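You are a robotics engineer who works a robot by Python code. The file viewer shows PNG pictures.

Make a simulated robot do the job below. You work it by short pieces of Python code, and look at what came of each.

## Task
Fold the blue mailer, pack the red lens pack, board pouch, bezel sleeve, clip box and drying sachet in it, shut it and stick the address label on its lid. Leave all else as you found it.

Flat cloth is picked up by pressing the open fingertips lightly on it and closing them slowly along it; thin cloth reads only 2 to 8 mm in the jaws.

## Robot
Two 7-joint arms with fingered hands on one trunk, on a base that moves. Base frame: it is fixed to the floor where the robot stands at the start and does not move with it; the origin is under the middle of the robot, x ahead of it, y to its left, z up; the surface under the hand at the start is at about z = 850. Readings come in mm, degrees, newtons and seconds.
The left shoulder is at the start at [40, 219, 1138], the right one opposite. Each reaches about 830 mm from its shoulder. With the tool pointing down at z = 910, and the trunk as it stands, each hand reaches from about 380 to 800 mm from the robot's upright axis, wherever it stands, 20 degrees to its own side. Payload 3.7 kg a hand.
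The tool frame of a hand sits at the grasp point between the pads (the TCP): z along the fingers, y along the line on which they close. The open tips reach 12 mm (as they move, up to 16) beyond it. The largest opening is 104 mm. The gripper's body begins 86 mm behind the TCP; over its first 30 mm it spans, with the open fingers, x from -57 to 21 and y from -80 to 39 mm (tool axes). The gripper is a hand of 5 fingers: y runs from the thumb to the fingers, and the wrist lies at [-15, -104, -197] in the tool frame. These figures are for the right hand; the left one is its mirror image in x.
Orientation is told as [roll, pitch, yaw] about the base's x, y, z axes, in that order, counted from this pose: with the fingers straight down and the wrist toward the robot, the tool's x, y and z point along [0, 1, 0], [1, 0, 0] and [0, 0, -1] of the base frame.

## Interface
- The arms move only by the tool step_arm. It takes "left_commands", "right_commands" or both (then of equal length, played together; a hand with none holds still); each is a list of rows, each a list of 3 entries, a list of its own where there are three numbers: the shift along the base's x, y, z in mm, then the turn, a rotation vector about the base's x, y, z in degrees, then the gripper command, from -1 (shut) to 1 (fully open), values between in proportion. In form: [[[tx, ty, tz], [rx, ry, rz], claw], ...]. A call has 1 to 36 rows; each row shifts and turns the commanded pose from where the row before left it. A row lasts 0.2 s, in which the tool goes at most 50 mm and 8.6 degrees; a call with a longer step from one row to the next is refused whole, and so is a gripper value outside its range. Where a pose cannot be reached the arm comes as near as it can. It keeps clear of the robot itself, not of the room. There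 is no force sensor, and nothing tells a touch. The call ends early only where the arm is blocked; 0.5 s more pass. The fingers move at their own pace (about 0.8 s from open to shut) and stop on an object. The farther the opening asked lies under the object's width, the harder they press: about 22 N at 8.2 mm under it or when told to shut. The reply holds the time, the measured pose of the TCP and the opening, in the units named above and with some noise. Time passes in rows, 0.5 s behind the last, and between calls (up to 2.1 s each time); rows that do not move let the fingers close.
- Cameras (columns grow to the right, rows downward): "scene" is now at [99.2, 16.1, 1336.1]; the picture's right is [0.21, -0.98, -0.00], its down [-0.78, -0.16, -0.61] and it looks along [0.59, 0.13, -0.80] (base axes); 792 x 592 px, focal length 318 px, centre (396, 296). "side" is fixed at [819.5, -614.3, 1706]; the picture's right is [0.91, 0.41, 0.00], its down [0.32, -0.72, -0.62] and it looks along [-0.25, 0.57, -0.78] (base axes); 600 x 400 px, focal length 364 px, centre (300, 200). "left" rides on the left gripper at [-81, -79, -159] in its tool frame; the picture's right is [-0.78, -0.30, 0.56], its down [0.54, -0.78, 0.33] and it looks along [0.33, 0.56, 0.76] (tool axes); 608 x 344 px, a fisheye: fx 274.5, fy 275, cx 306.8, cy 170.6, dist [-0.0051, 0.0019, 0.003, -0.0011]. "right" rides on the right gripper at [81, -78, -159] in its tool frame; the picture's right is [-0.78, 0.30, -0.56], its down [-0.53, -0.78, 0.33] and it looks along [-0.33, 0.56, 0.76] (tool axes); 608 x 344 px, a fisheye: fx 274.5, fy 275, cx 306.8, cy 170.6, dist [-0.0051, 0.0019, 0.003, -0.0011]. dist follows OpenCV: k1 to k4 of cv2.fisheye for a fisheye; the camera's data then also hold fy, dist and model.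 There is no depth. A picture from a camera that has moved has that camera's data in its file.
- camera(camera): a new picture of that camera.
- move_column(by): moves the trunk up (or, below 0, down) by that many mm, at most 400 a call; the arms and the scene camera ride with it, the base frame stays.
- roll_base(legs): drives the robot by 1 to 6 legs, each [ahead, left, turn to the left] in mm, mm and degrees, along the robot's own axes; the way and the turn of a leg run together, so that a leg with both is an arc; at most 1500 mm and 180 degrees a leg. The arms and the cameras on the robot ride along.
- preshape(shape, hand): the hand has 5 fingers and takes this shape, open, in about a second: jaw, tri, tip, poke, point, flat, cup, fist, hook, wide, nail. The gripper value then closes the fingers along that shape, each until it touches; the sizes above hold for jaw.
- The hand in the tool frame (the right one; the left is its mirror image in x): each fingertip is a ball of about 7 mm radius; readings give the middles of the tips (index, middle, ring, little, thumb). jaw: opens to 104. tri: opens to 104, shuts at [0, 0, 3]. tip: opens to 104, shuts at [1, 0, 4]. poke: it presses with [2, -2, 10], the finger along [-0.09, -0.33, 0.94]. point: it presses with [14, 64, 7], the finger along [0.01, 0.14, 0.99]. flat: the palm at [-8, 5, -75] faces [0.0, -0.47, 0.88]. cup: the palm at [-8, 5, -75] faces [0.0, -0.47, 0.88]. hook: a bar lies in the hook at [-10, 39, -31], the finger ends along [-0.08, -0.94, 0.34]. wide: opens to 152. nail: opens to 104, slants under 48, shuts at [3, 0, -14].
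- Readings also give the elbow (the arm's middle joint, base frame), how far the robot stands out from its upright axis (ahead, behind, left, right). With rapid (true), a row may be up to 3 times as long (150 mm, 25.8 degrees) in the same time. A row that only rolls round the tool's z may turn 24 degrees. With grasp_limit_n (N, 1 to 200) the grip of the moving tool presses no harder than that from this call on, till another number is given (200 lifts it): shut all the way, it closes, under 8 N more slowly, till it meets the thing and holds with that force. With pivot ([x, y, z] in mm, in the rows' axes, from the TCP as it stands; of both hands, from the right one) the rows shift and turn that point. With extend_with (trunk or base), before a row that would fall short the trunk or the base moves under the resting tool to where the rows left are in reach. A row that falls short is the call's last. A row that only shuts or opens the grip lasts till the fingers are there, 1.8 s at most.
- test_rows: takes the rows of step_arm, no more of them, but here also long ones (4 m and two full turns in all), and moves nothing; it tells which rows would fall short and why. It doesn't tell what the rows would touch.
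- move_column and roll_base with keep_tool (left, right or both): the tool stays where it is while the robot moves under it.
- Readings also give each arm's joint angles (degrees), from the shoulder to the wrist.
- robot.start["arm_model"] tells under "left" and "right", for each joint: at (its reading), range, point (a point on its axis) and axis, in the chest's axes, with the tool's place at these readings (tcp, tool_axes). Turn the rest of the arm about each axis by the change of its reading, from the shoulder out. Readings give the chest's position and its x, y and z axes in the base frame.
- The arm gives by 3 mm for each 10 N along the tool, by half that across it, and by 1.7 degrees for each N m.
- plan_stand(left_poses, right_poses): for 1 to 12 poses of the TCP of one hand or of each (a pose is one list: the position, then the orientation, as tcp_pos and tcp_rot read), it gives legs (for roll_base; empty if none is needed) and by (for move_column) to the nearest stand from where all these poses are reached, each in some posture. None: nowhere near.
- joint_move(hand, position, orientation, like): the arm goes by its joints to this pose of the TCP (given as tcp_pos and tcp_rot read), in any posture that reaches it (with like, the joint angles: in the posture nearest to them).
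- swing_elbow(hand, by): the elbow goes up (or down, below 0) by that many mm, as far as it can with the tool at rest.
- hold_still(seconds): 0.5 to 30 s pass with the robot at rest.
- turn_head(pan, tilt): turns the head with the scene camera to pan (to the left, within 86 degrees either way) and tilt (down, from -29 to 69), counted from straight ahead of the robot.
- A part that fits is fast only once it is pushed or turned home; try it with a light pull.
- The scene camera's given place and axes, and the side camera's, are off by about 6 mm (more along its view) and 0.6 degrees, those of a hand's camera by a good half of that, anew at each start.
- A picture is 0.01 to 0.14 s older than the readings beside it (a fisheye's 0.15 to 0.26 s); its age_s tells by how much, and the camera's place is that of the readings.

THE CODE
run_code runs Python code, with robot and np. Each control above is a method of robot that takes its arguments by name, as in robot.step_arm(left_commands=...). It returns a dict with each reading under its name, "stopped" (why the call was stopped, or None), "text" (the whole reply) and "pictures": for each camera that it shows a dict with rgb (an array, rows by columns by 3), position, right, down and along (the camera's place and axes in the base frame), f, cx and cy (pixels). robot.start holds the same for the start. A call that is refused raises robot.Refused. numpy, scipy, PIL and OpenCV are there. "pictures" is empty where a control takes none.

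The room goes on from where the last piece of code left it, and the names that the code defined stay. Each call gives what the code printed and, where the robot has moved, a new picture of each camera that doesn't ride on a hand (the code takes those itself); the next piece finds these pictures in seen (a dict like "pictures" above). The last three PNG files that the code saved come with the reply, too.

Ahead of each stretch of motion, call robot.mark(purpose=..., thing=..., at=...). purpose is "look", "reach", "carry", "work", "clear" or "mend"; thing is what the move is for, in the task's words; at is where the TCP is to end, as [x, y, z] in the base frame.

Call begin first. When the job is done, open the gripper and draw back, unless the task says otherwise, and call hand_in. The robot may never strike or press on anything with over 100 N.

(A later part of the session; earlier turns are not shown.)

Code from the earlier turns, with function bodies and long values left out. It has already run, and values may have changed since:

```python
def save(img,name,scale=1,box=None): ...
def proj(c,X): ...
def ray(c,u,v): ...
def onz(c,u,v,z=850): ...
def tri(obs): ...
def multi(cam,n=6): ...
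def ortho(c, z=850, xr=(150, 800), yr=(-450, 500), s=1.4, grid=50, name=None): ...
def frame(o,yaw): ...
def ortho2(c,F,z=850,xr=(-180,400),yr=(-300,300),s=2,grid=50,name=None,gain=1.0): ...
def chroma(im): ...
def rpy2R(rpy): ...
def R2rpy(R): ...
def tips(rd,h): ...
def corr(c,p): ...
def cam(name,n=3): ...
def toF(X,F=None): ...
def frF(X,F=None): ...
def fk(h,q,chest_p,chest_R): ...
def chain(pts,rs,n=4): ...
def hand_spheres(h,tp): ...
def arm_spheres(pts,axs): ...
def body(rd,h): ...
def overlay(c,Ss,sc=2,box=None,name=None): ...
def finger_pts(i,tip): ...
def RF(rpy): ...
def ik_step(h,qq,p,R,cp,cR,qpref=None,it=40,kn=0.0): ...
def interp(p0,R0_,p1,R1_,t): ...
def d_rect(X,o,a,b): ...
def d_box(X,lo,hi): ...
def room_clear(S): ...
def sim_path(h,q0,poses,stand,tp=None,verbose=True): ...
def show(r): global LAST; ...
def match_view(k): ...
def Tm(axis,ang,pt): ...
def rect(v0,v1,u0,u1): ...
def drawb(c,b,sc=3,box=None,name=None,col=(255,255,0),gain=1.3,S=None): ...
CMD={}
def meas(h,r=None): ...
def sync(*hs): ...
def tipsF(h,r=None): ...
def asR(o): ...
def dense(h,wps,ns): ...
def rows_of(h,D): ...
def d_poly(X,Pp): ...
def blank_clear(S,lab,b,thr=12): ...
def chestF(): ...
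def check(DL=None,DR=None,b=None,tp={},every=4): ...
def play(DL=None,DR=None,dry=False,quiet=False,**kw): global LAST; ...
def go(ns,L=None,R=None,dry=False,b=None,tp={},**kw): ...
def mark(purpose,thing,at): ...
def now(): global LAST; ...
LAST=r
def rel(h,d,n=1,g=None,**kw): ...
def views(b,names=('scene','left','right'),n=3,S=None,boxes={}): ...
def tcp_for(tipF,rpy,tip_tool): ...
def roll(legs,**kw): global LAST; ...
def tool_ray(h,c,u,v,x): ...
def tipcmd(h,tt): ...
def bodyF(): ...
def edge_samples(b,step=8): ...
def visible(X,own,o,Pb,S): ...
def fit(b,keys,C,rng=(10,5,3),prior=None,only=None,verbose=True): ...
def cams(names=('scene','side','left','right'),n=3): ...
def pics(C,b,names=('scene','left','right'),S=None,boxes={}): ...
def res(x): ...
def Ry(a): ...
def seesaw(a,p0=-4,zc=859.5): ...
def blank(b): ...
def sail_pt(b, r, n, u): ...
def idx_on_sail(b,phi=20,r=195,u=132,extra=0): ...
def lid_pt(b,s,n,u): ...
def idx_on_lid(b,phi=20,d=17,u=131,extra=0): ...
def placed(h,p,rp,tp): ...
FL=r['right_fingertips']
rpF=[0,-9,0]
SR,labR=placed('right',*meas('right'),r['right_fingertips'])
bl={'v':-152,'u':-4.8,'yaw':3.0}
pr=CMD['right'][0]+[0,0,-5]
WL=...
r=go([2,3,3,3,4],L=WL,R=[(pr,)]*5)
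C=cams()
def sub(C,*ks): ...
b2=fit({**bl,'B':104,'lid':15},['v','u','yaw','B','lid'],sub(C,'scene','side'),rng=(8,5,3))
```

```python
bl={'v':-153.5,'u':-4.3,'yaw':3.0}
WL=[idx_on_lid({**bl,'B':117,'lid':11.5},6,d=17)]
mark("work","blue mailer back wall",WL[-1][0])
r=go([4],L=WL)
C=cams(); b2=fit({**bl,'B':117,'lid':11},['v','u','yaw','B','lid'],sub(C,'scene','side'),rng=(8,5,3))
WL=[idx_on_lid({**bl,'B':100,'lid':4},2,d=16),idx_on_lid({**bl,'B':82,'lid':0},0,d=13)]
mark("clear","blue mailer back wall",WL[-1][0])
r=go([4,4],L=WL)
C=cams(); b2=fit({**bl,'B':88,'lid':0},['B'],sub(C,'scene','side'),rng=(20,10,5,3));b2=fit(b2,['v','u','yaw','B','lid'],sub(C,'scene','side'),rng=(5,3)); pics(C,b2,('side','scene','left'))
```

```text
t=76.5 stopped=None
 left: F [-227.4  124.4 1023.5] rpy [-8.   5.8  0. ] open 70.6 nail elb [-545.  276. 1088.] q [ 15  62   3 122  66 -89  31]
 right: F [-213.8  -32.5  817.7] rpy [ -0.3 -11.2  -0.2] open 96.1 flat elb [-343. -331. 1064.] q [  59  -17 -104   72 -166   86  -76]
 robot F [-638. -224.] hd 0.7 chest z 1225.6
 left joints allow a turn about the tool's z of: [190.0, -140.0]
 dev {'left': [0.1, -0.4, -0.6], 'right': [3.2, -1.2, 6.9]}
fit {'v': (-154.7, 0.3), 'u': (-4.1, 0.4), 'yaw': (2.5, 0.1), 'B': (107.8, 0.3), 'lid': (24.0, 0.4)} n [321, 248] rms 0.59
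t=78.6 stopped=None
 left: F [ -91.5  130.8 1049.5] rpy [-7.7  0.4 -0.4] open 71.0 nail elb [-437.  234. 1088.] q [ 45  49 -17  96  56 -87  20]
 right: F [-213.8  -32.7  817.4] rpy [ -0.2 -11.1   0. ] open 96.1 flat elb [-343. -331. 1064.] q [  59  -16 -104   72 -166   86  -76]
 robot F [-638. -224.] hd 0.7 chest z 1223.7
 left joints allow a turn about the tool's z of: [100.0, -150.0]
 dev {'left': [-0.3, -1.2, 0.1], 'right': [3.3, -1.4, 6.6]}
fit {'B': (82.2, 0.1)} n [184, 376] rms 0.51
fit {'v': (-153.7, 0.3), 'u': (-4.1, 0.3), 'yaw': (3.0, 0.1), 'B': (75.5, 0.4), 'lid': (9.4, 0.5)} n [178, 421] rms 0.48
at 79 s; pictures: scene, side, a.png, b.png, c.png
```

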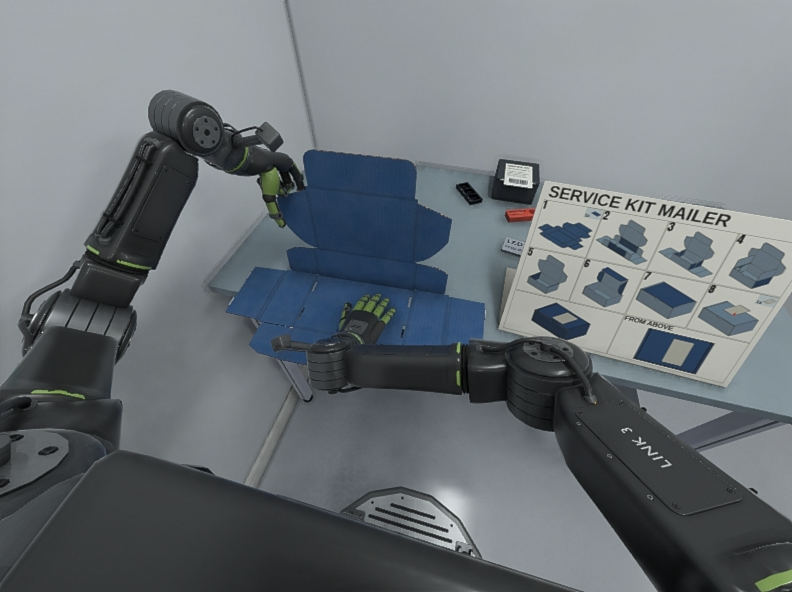

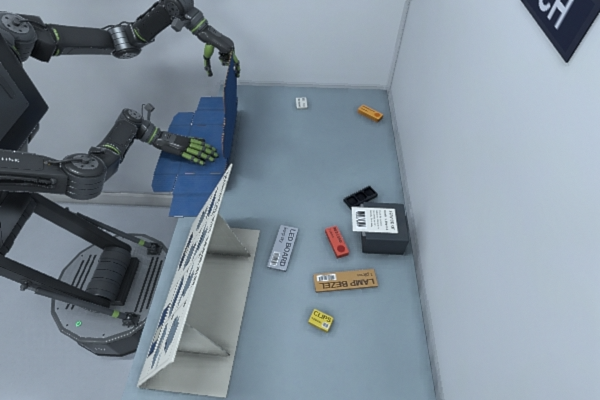

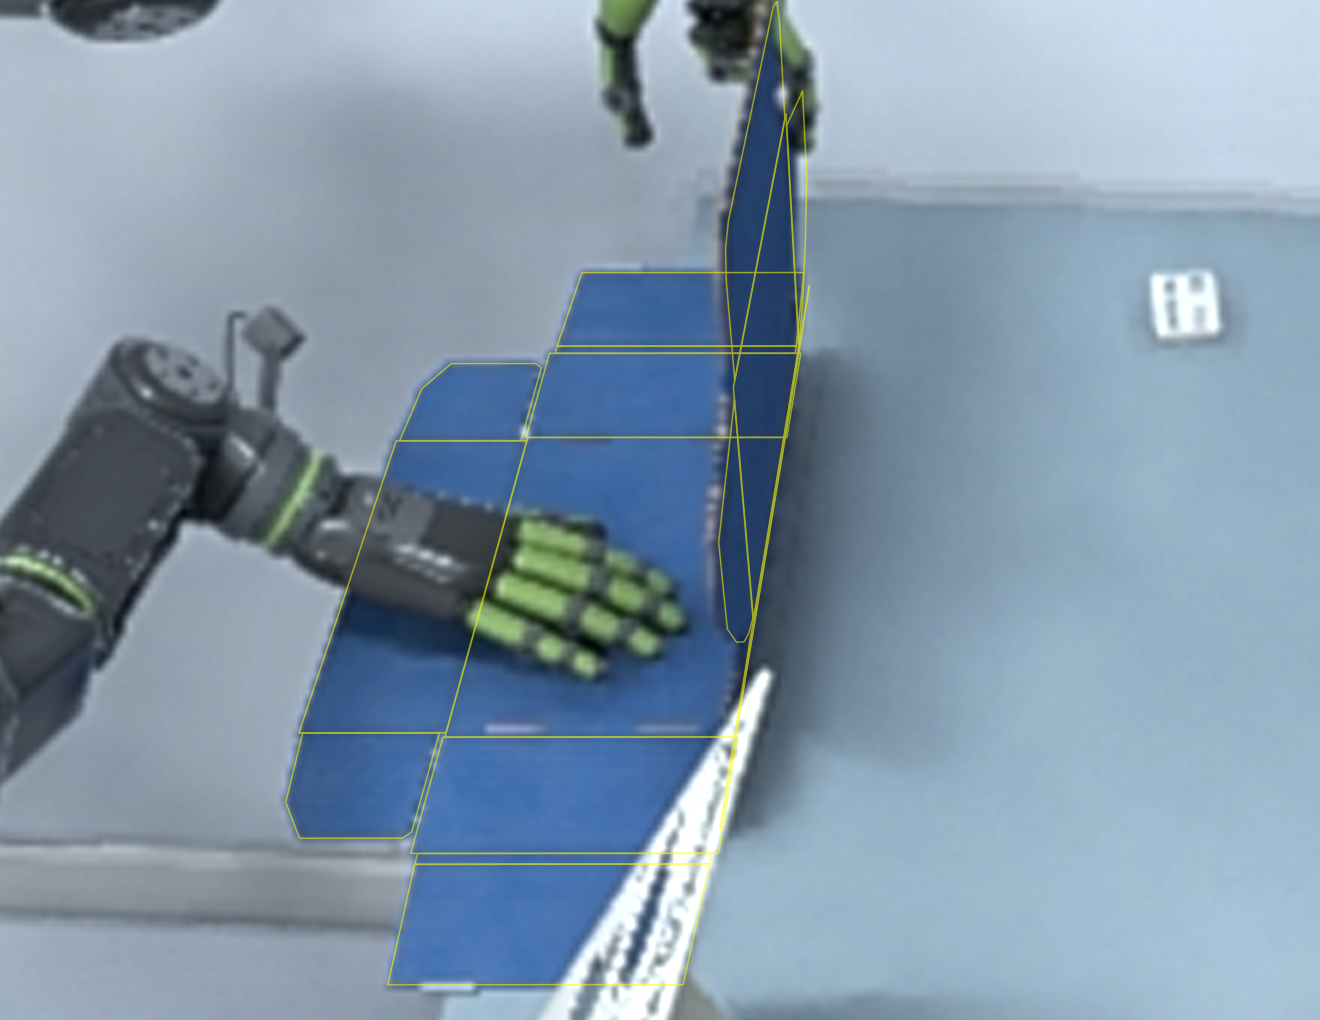

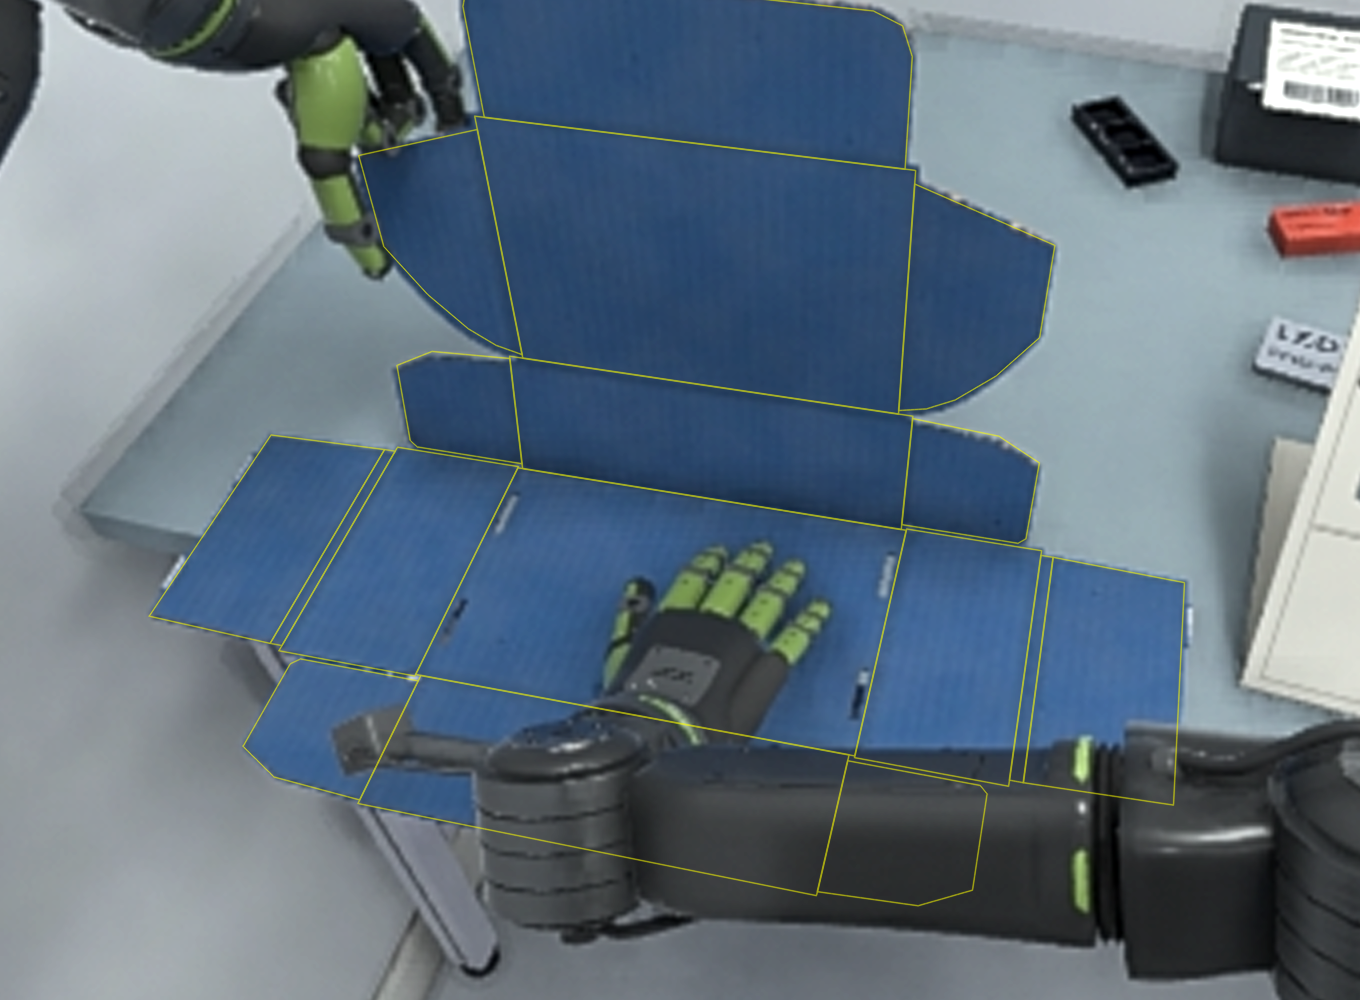

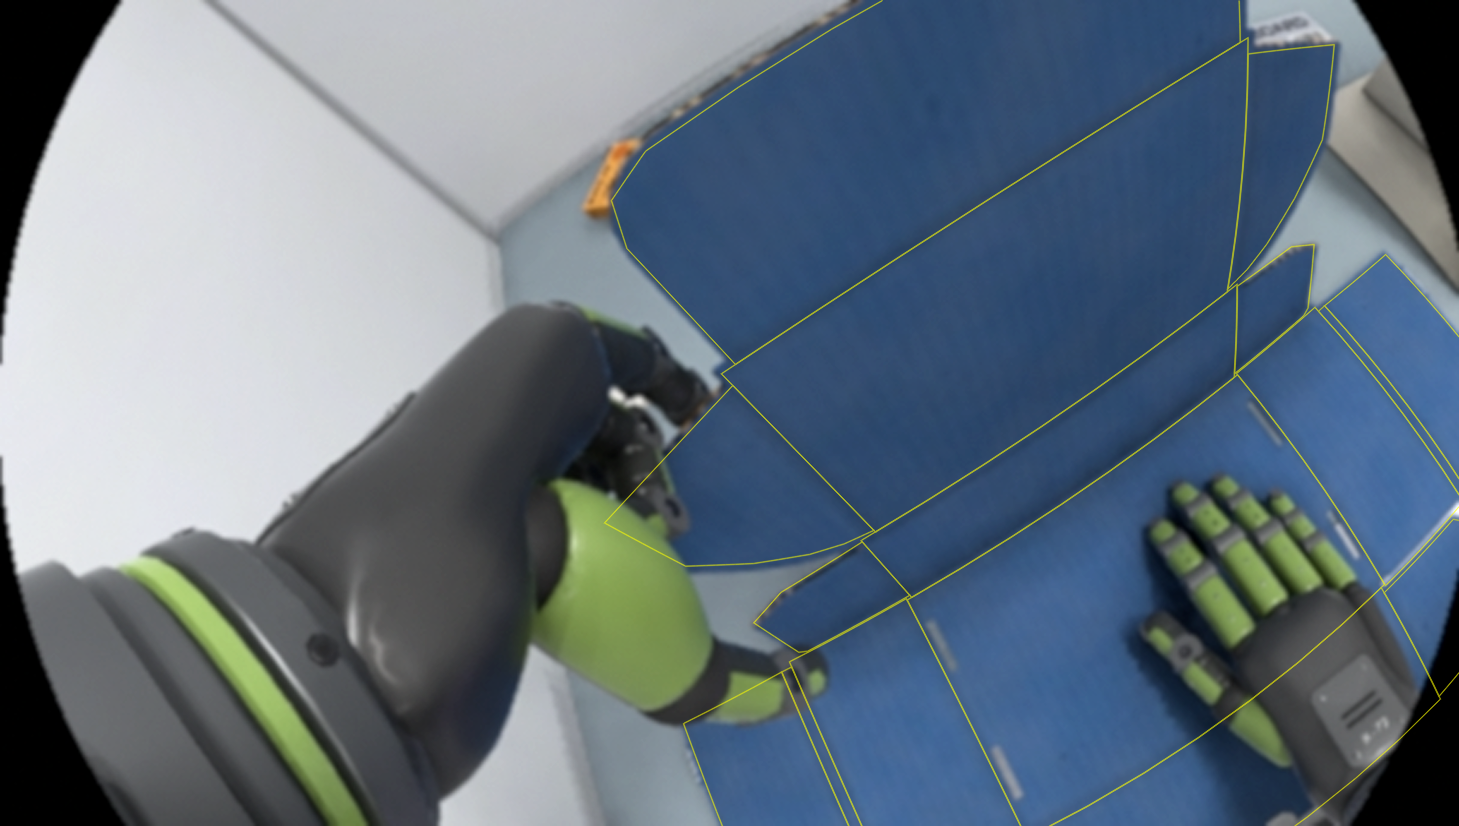

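```python
WL=[idx_on_lid({**bl,'B':66,'lid':2},0,d=9)]
r=go([4],L=WL); print(tipsF('left')[0].round(1))
C=cams(); b2=fit({**bl,'B':72,'lid':6},['B'],sub(C,'scene','side'),rng=(20,10,5,3));b2=fit(b2,['v','u','yaw','B','lid'],sub(C,'scene','side'),rng=(5,3)); pics(C,b2,('side','scene','left'))
def rel_lid(b,X):
    Pb=blank(b)['lid']; o=(Pb[0]+Pb[3])/2; e=(Pb[1]-Pb[0])/147.5; eu=(Pb[3]-Pb[0])/218; return np.round([(X-o)@e,(X-o)@np.cross(e,eu),(X-o)@eu],1)
print(rel_lid(b2,tipsF('left')[0]))
```

```text
t=79.8 stopped=None
 left: F [ -38.4  132.3 1037.9] rpy [-7.8  0.4 -0.4] open 71.0 nail elb [-401.  206. 1092.] q [ 52  43 -22  82  52 -83  13]
 right: F [-214.1  -32.4  817.5] rpy [ -0.2 -11.1   0. ] open 96.1 flat elb [-343. -331. 1064.] q [  59  -17 -104   72 -166   86  -76]
 robot F [-638. -224.] hd 0.7 chest z 1223.7
 left joints allow a turn about the tool's z of: [70.0, -120.0]
 dev {'left': [1.3, -2.4, 0.7], 'right': [2.9, -1.1, 6.7]}
[   3.3  131.4 1034.3]
fit {'B': (72.1, 0.2)} n [177, 164] rms 0.35
fit {'v': (-154.0, 0.3), 'u': (-4.1, 0.3), 'yaw': (3.0, 0.1), 'B': (74.2, 0.7), 'lid': (2.4, 0.9)} n [178, 167] rms 0.26
[121.2 -39.7 127. ]
at 80 s; pictures: scene, side, a.png, b.png, c.png
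```

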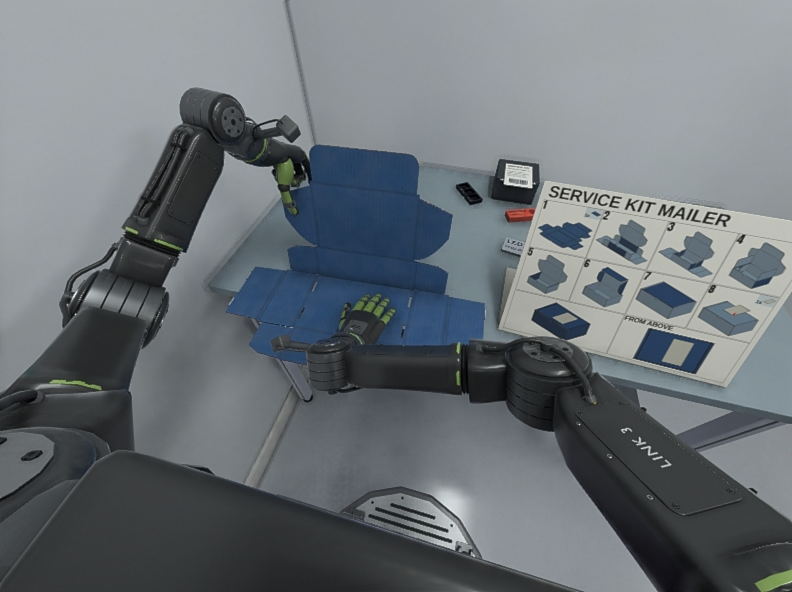

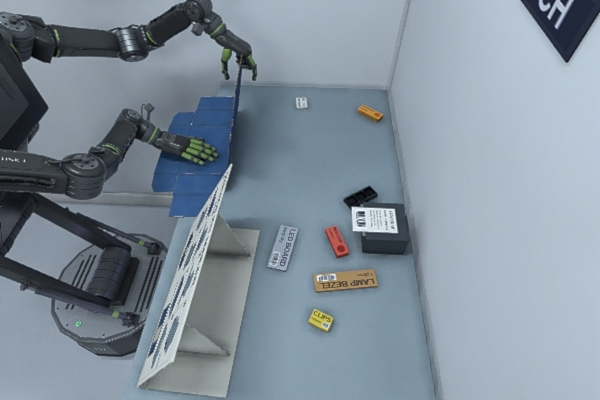

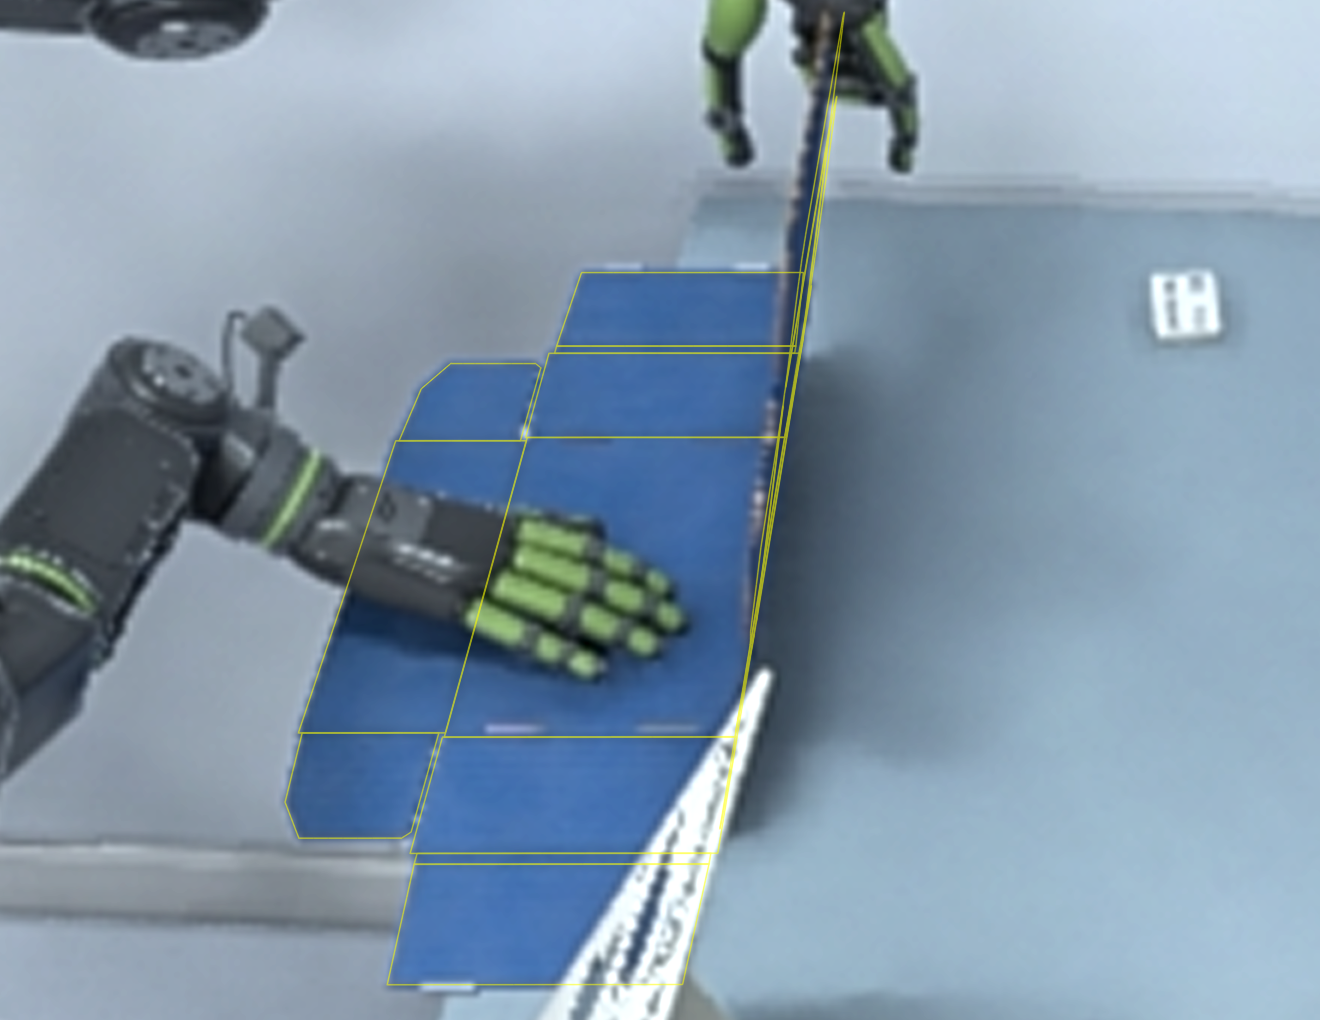

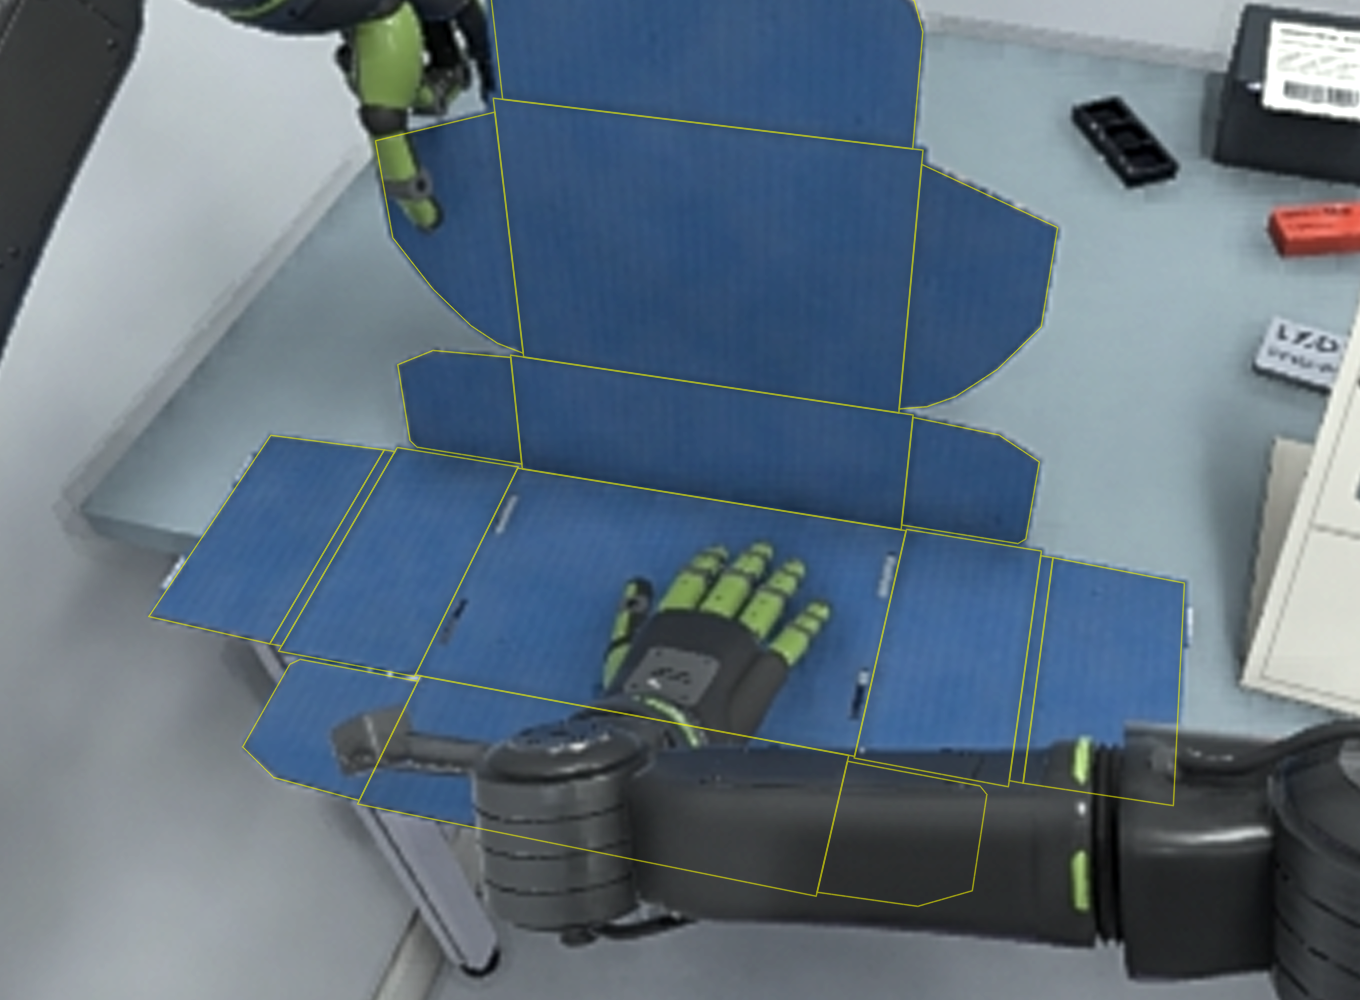

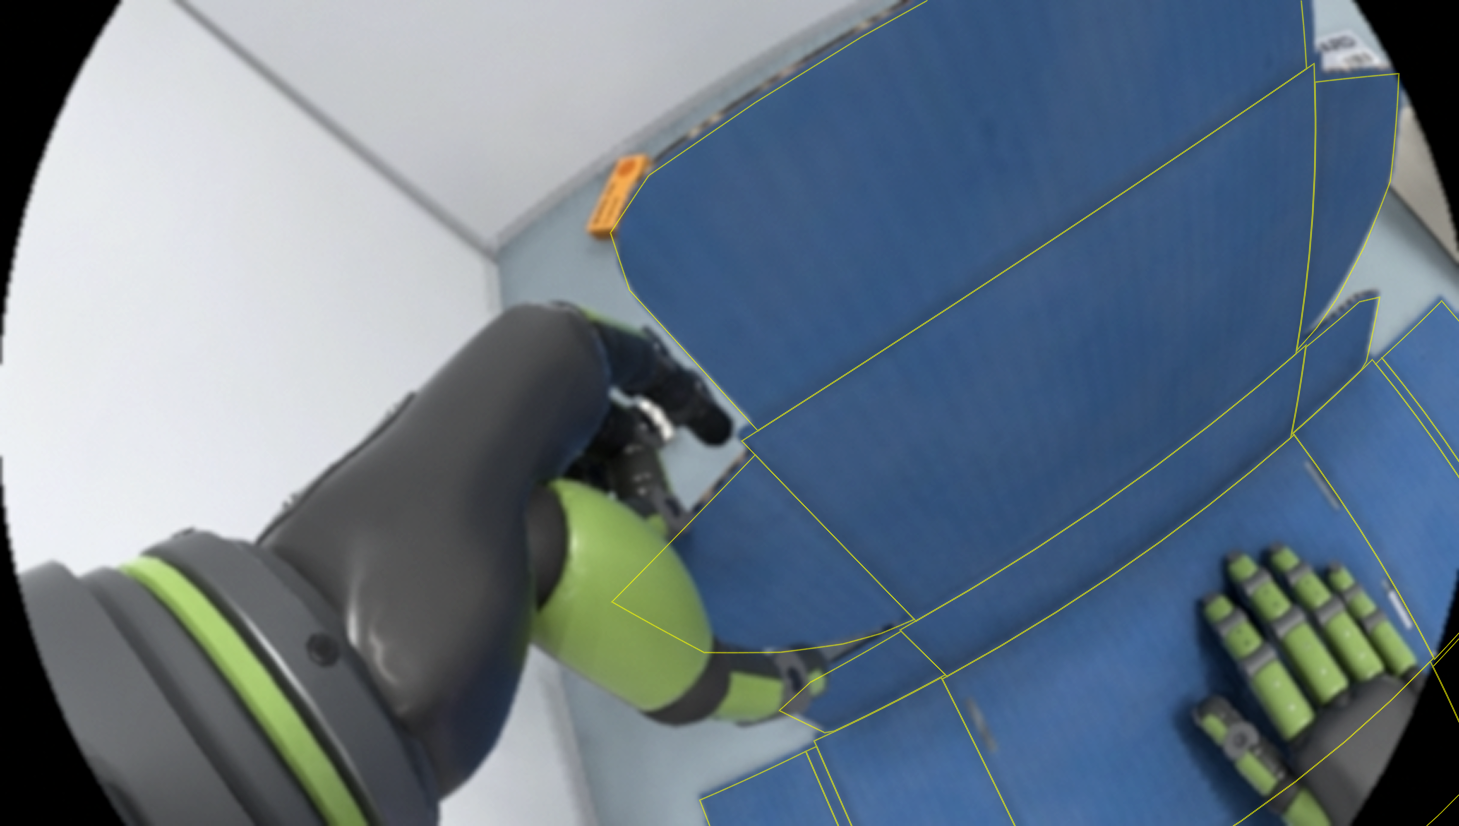

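```python
bl={'v':-153.8,'u':-4.2,'yaw':3.0}
SR,labR=placed('right',*meas('right'),LAST['right_fingertips'])
for B_,l_ in ((128,12),(133,12),(135,12),(133,16)): print(B_,l_,blank_clear(SR,labR,{**bl,'B':B_,'lid':l_},22))
WL=[idx_on_lid({**bl,'B':78,'lid':6},0,d=15),idx_on_lid({**bl,'B':97,'lid':11},2,d=17),idx_on_lid({**bl,'B':117,'lid':12},6,d=18),idx_on_lid({**bl,'B':133,'lid':12},12,d=20)]
go([3,3,3,4],L=WL,dry=True)
SL,labL=placed('left',*WL[-1],LAST['left_fingertips']); print(blank_clear(SL,labL,{**bl,'B':133,'lid':12},30))
```

```text
128 12 {'base': (-2, 'f1'), 'B': (17, 'f1')}
133 12 {'base': (-2, 'f1'), 'B': (14, 'f1'), 'tuck': (12, 'wrist')}
135 12 {'base': (-2, 'f1'), 'B': (13, 'f1'), 'tuck': (2, 'wrist')}
133 16 {'base': (-2, 'f1'), 'B': (14, 'f1'), 'tuck': (-3, 'wrist')}
 check {'lLwall': (26, 11), 'hands': (42, 12)} {'left': [4, 64, 8, 125, 67, -88, 32], 'right': [58, -17, -104, 71, -164, 84, -77]}
 max step {'left_commands': (26, np.float64(1.5))}
 test: ['every row is in reach']
{'lid': (14, 'f0'), 'tuck': (24, 'f4'), 'wL': (-1, 'f0')}
at 80 s; pictures: scene, side
```

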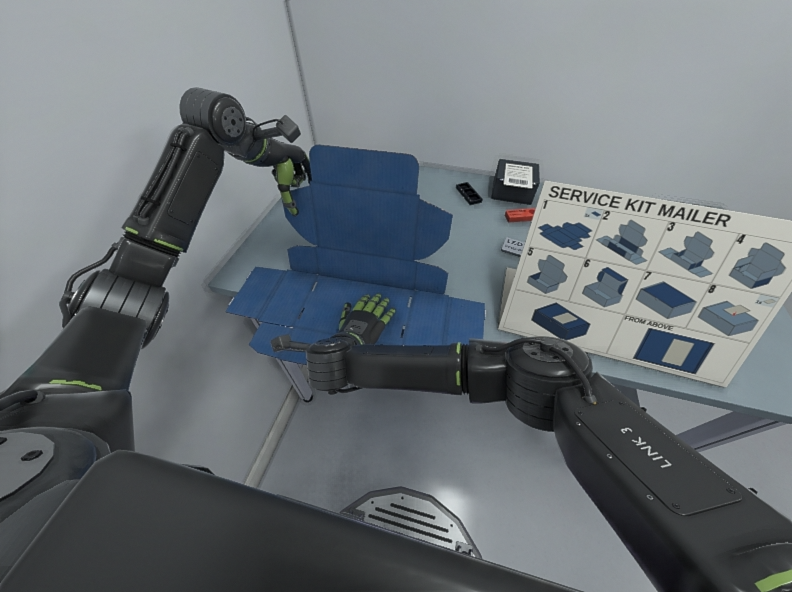

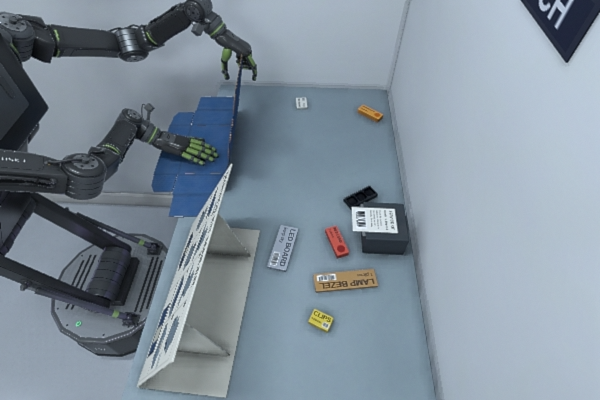

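```python
mark("work","blue mailer back wall",WL[-1][0])
r=go([3,3,3,4],L=WL); print(tipsF('left')[0].round(1))
C=Cpk=cams(); b2=fit({**bl,'B':132,'lid':13},['B','lid'],sub(C,'side'),rng=(8,5,3)); pics(C,b2,('side','scene','right')); print(rel_lid(b2,tipsF('left')[0]))
```

```text
t=82.9 stopped=None
 left: F [-266.7  121.3  992.4] rpy [-7.9 11.9 -0.1] open 70.5 nail elb [-572.  283. 1090.] q [  4  64   8 125  67 -89  33]
 right: F [-213.8  -32.5  817.5] rpy [ -0.2 -11.1   0. ] open 96.1 flat elb [-346. -333. 1064.] q [  59  -16 -104   72 -166   86  -76]
 robot F [-638. -224.] hd 0.7 chest z 1225.2
 left joints allow a turn about the tool's z of: [200.0, -140.0]
 dev {'left': [-0.3, -1.6, 0.9], 'right': [3.2, -1.2, 6.7]}
[-227.2  120.6  980.5]
fit {'B': (138.5, 2.7), 'lid': (3.3, 4.1)} n [226] rms 0.29
[115.5  -8.4 128.5]
at 83 s; pictures: scene, side, a.png, b.png, c.png
```

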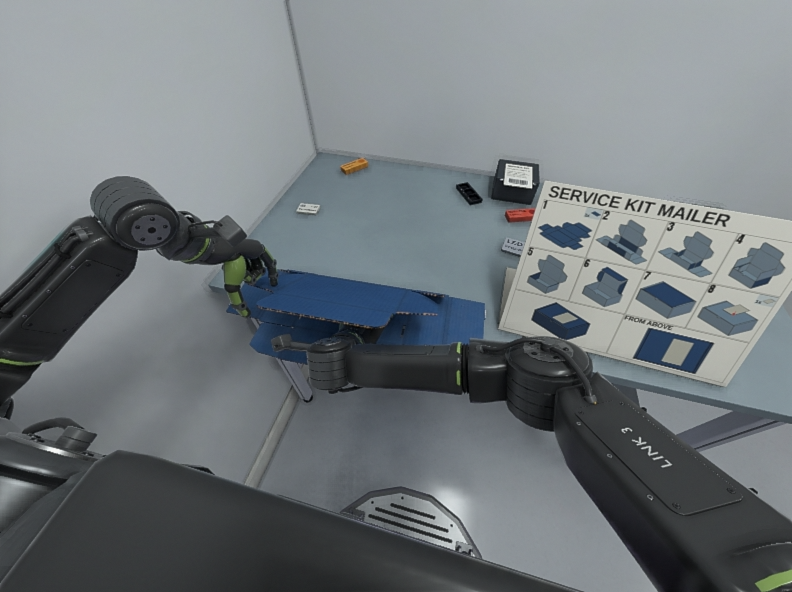

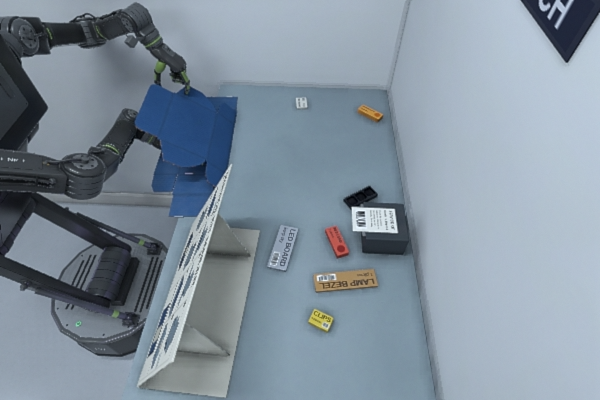

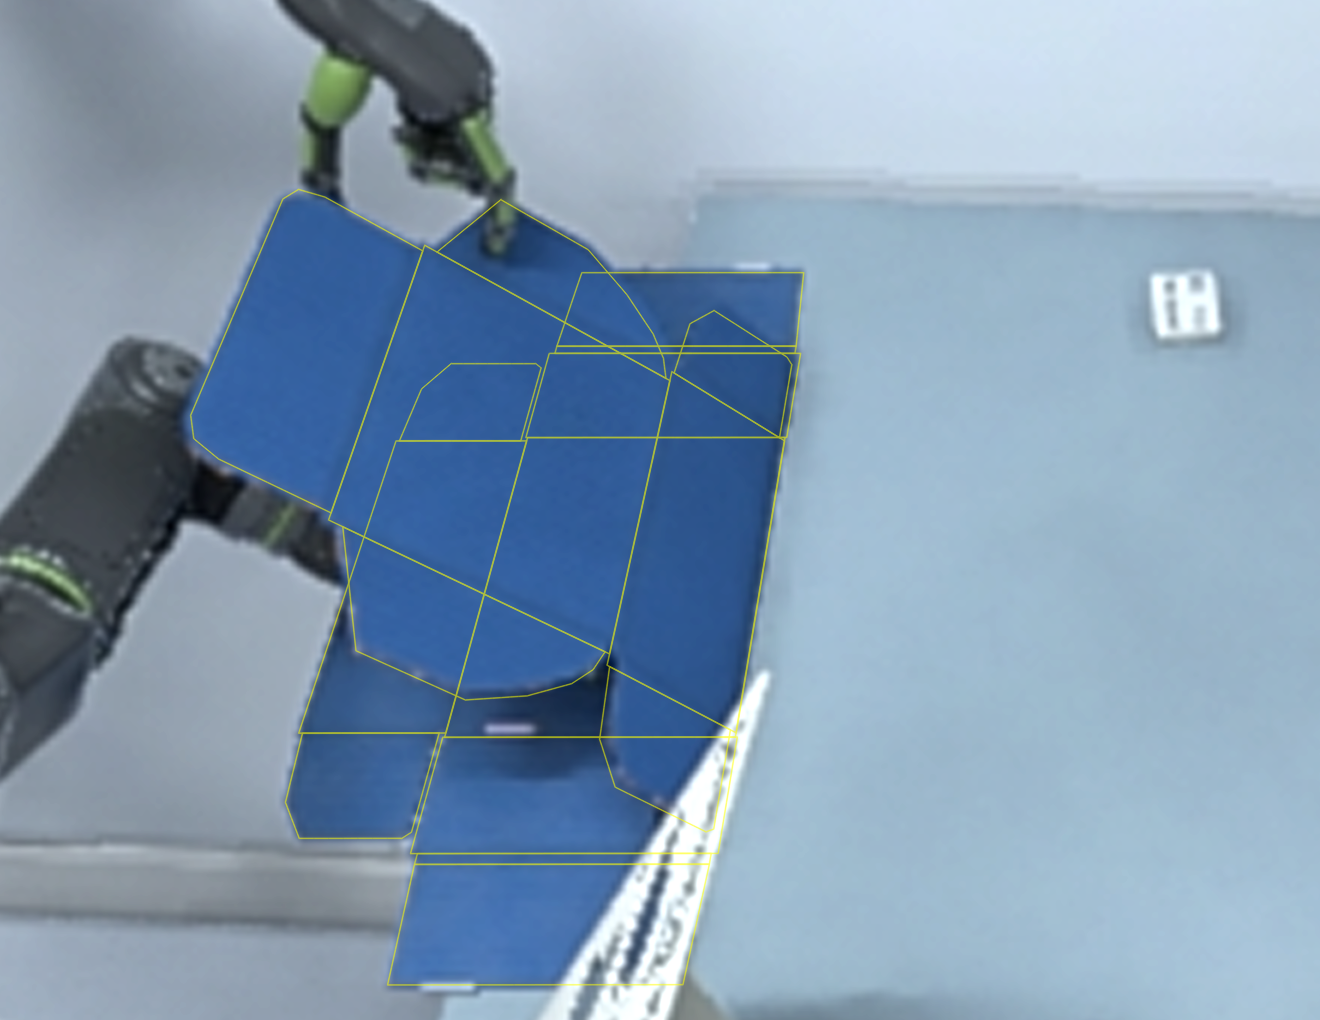

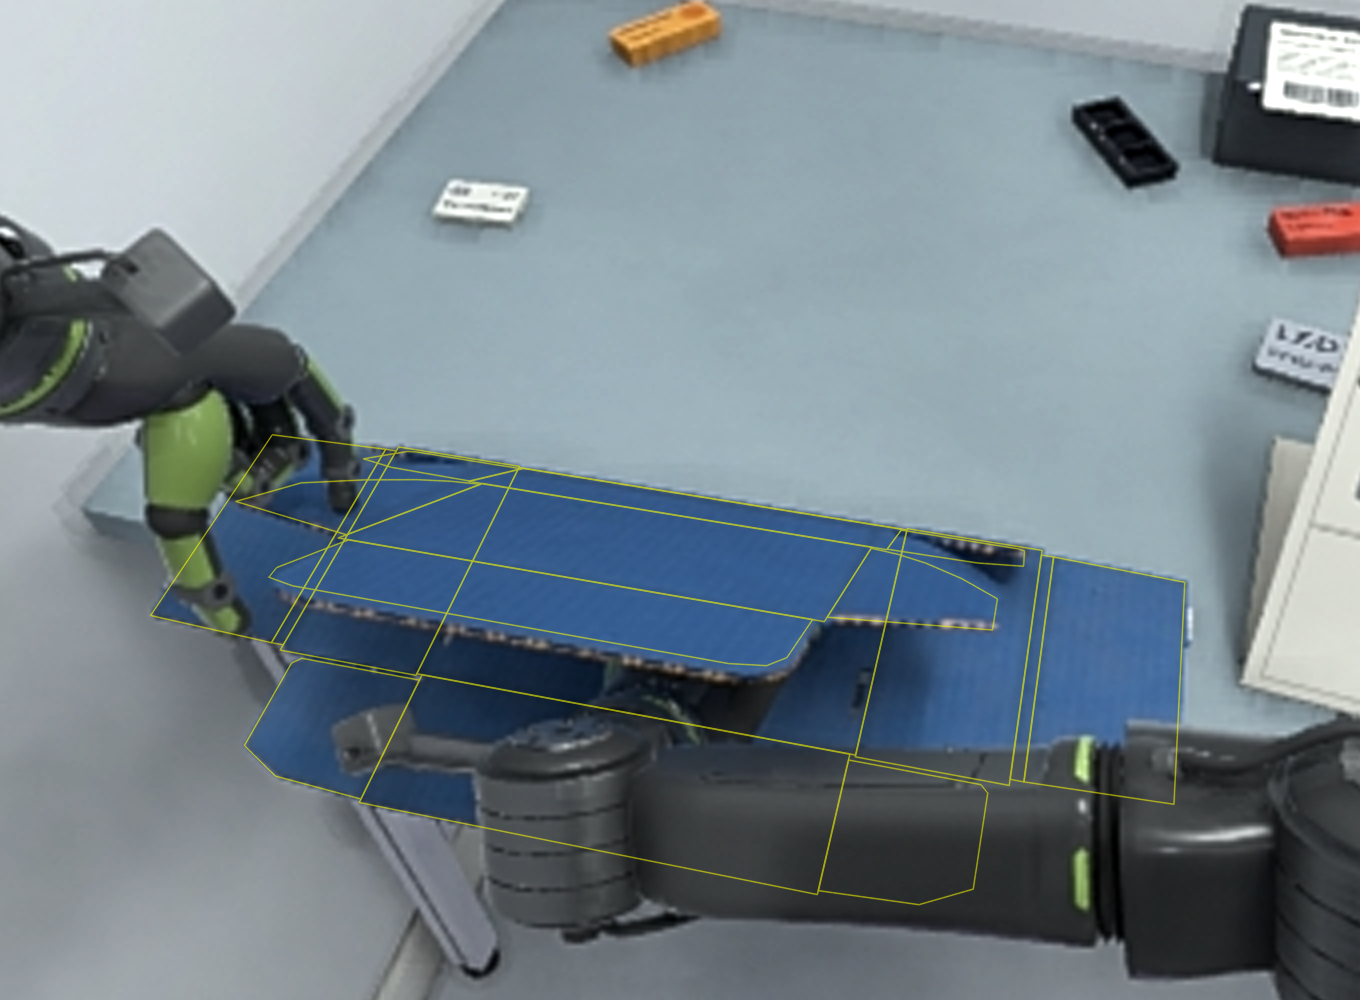

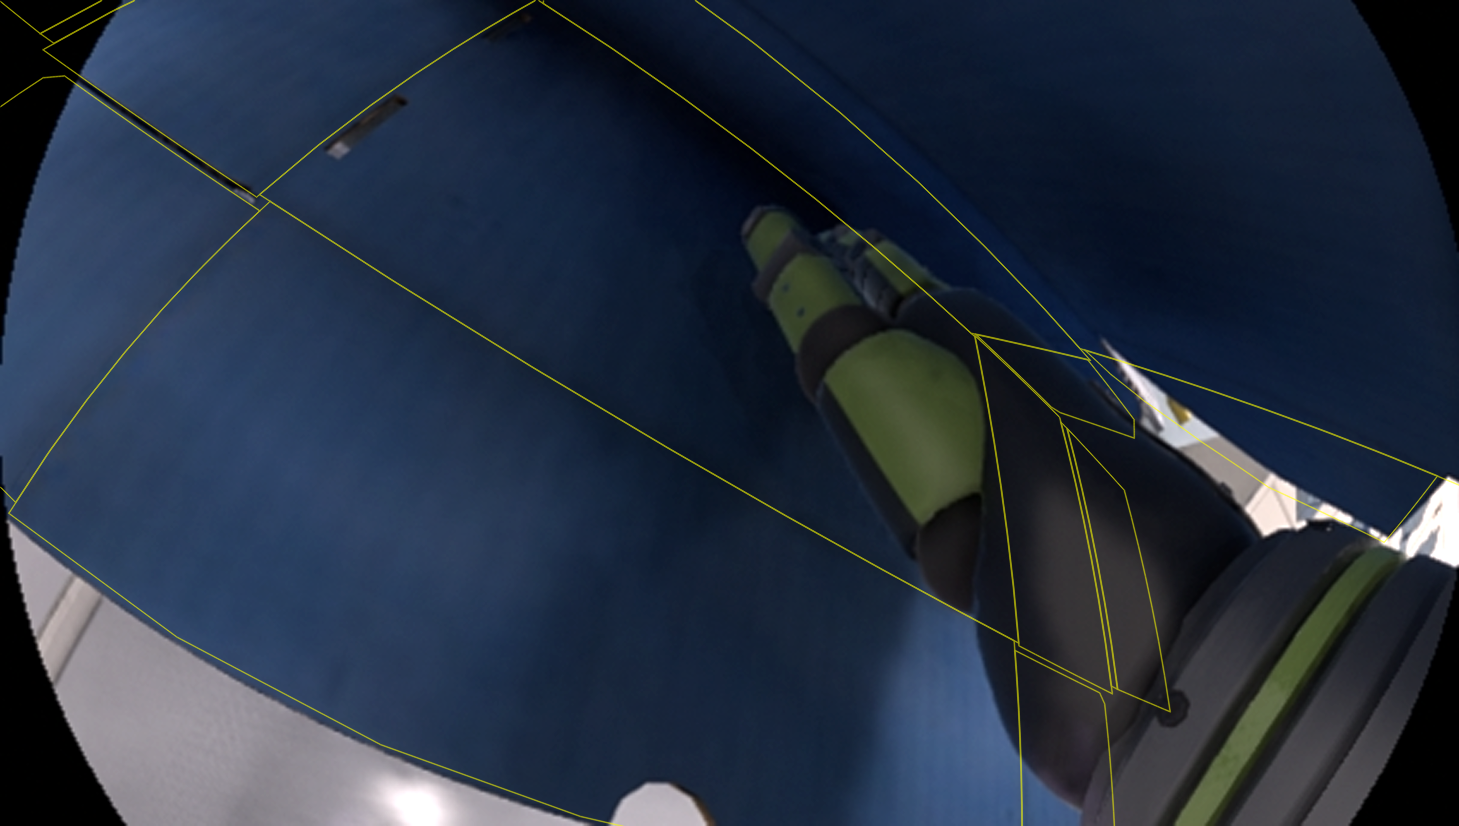

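```python
for B_,l_ in ((129,17),(132,13)): print(B_,l_,proj(Cpk['right'],frF(blank({**bl,'B':B_,'lid':l_})['wR'][0]))*2.4)
WL=[idx_on_lid({**bl,'B':113,'lid':8},5,d=17),idx_on_lid({**bl,'B':95,'lid':4},2,d=15),idx_on_lid({**bl,'B':79,'lid':1},0,d=8)]
mark("clear","blue mailer back wall",WL[-1][0])
r=go([4,4,4],L=WL)
C=cams(); b2=fit({**bl,'B':86,'lid':3},['B'],sub(C,'scene','side'),rng=(14,8,5,3));b2=fit(b2,['v','u','yaw','B','lid'],sub(C,'scene','side'),rng=(4,3)); pics(C,b2,('side','scene','left')); print(rel_lid(b2,tipsF('left')[0]))
```

```text
129 17 [1097.04141742  322.15861602]
132 13 [1093.6952326   330.94414813]
t=85.7 stopped=None
 left: F [ -82.7  129.7 1052.7] rpy [-7.8 -0.2 -0.1] open 70.5 nail elb [-429.  230. 1093.] q [ 47  49 -19  94  56 -86  19]
 right: F [-213.8  -32.5  817.8] rpy [ -0.1 -11.3   0. ] open 96.1 flat elb [-344. -332. 1065.] q [  59  -17 -105   72 -166   86  -76]
 robot F [-638. -224.] hd 0.7 chest z 1224.1
 left joints allow a turn about the tool's z of: [100.0, -140.0]
 dev {'left': [-0.3, -2.8, -0.1], 'right': [3.2, -1.2, 7.0]}
fit {'B': (89.8, 0.1)} n [176, 298] rms 0.27
fit {'v': (-153.9, 0.3), 'u': (-3.9, 0.3), 'yaw': (2.9, 0.1), 'B': (86.9, 0.8), 'lid': (7.0, 1.0)} n [179, 313] rms 0.33
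[118.7 -46.8 127.2]
at 86 s; pictures: scene, side, a.png, b.png, c.png
```

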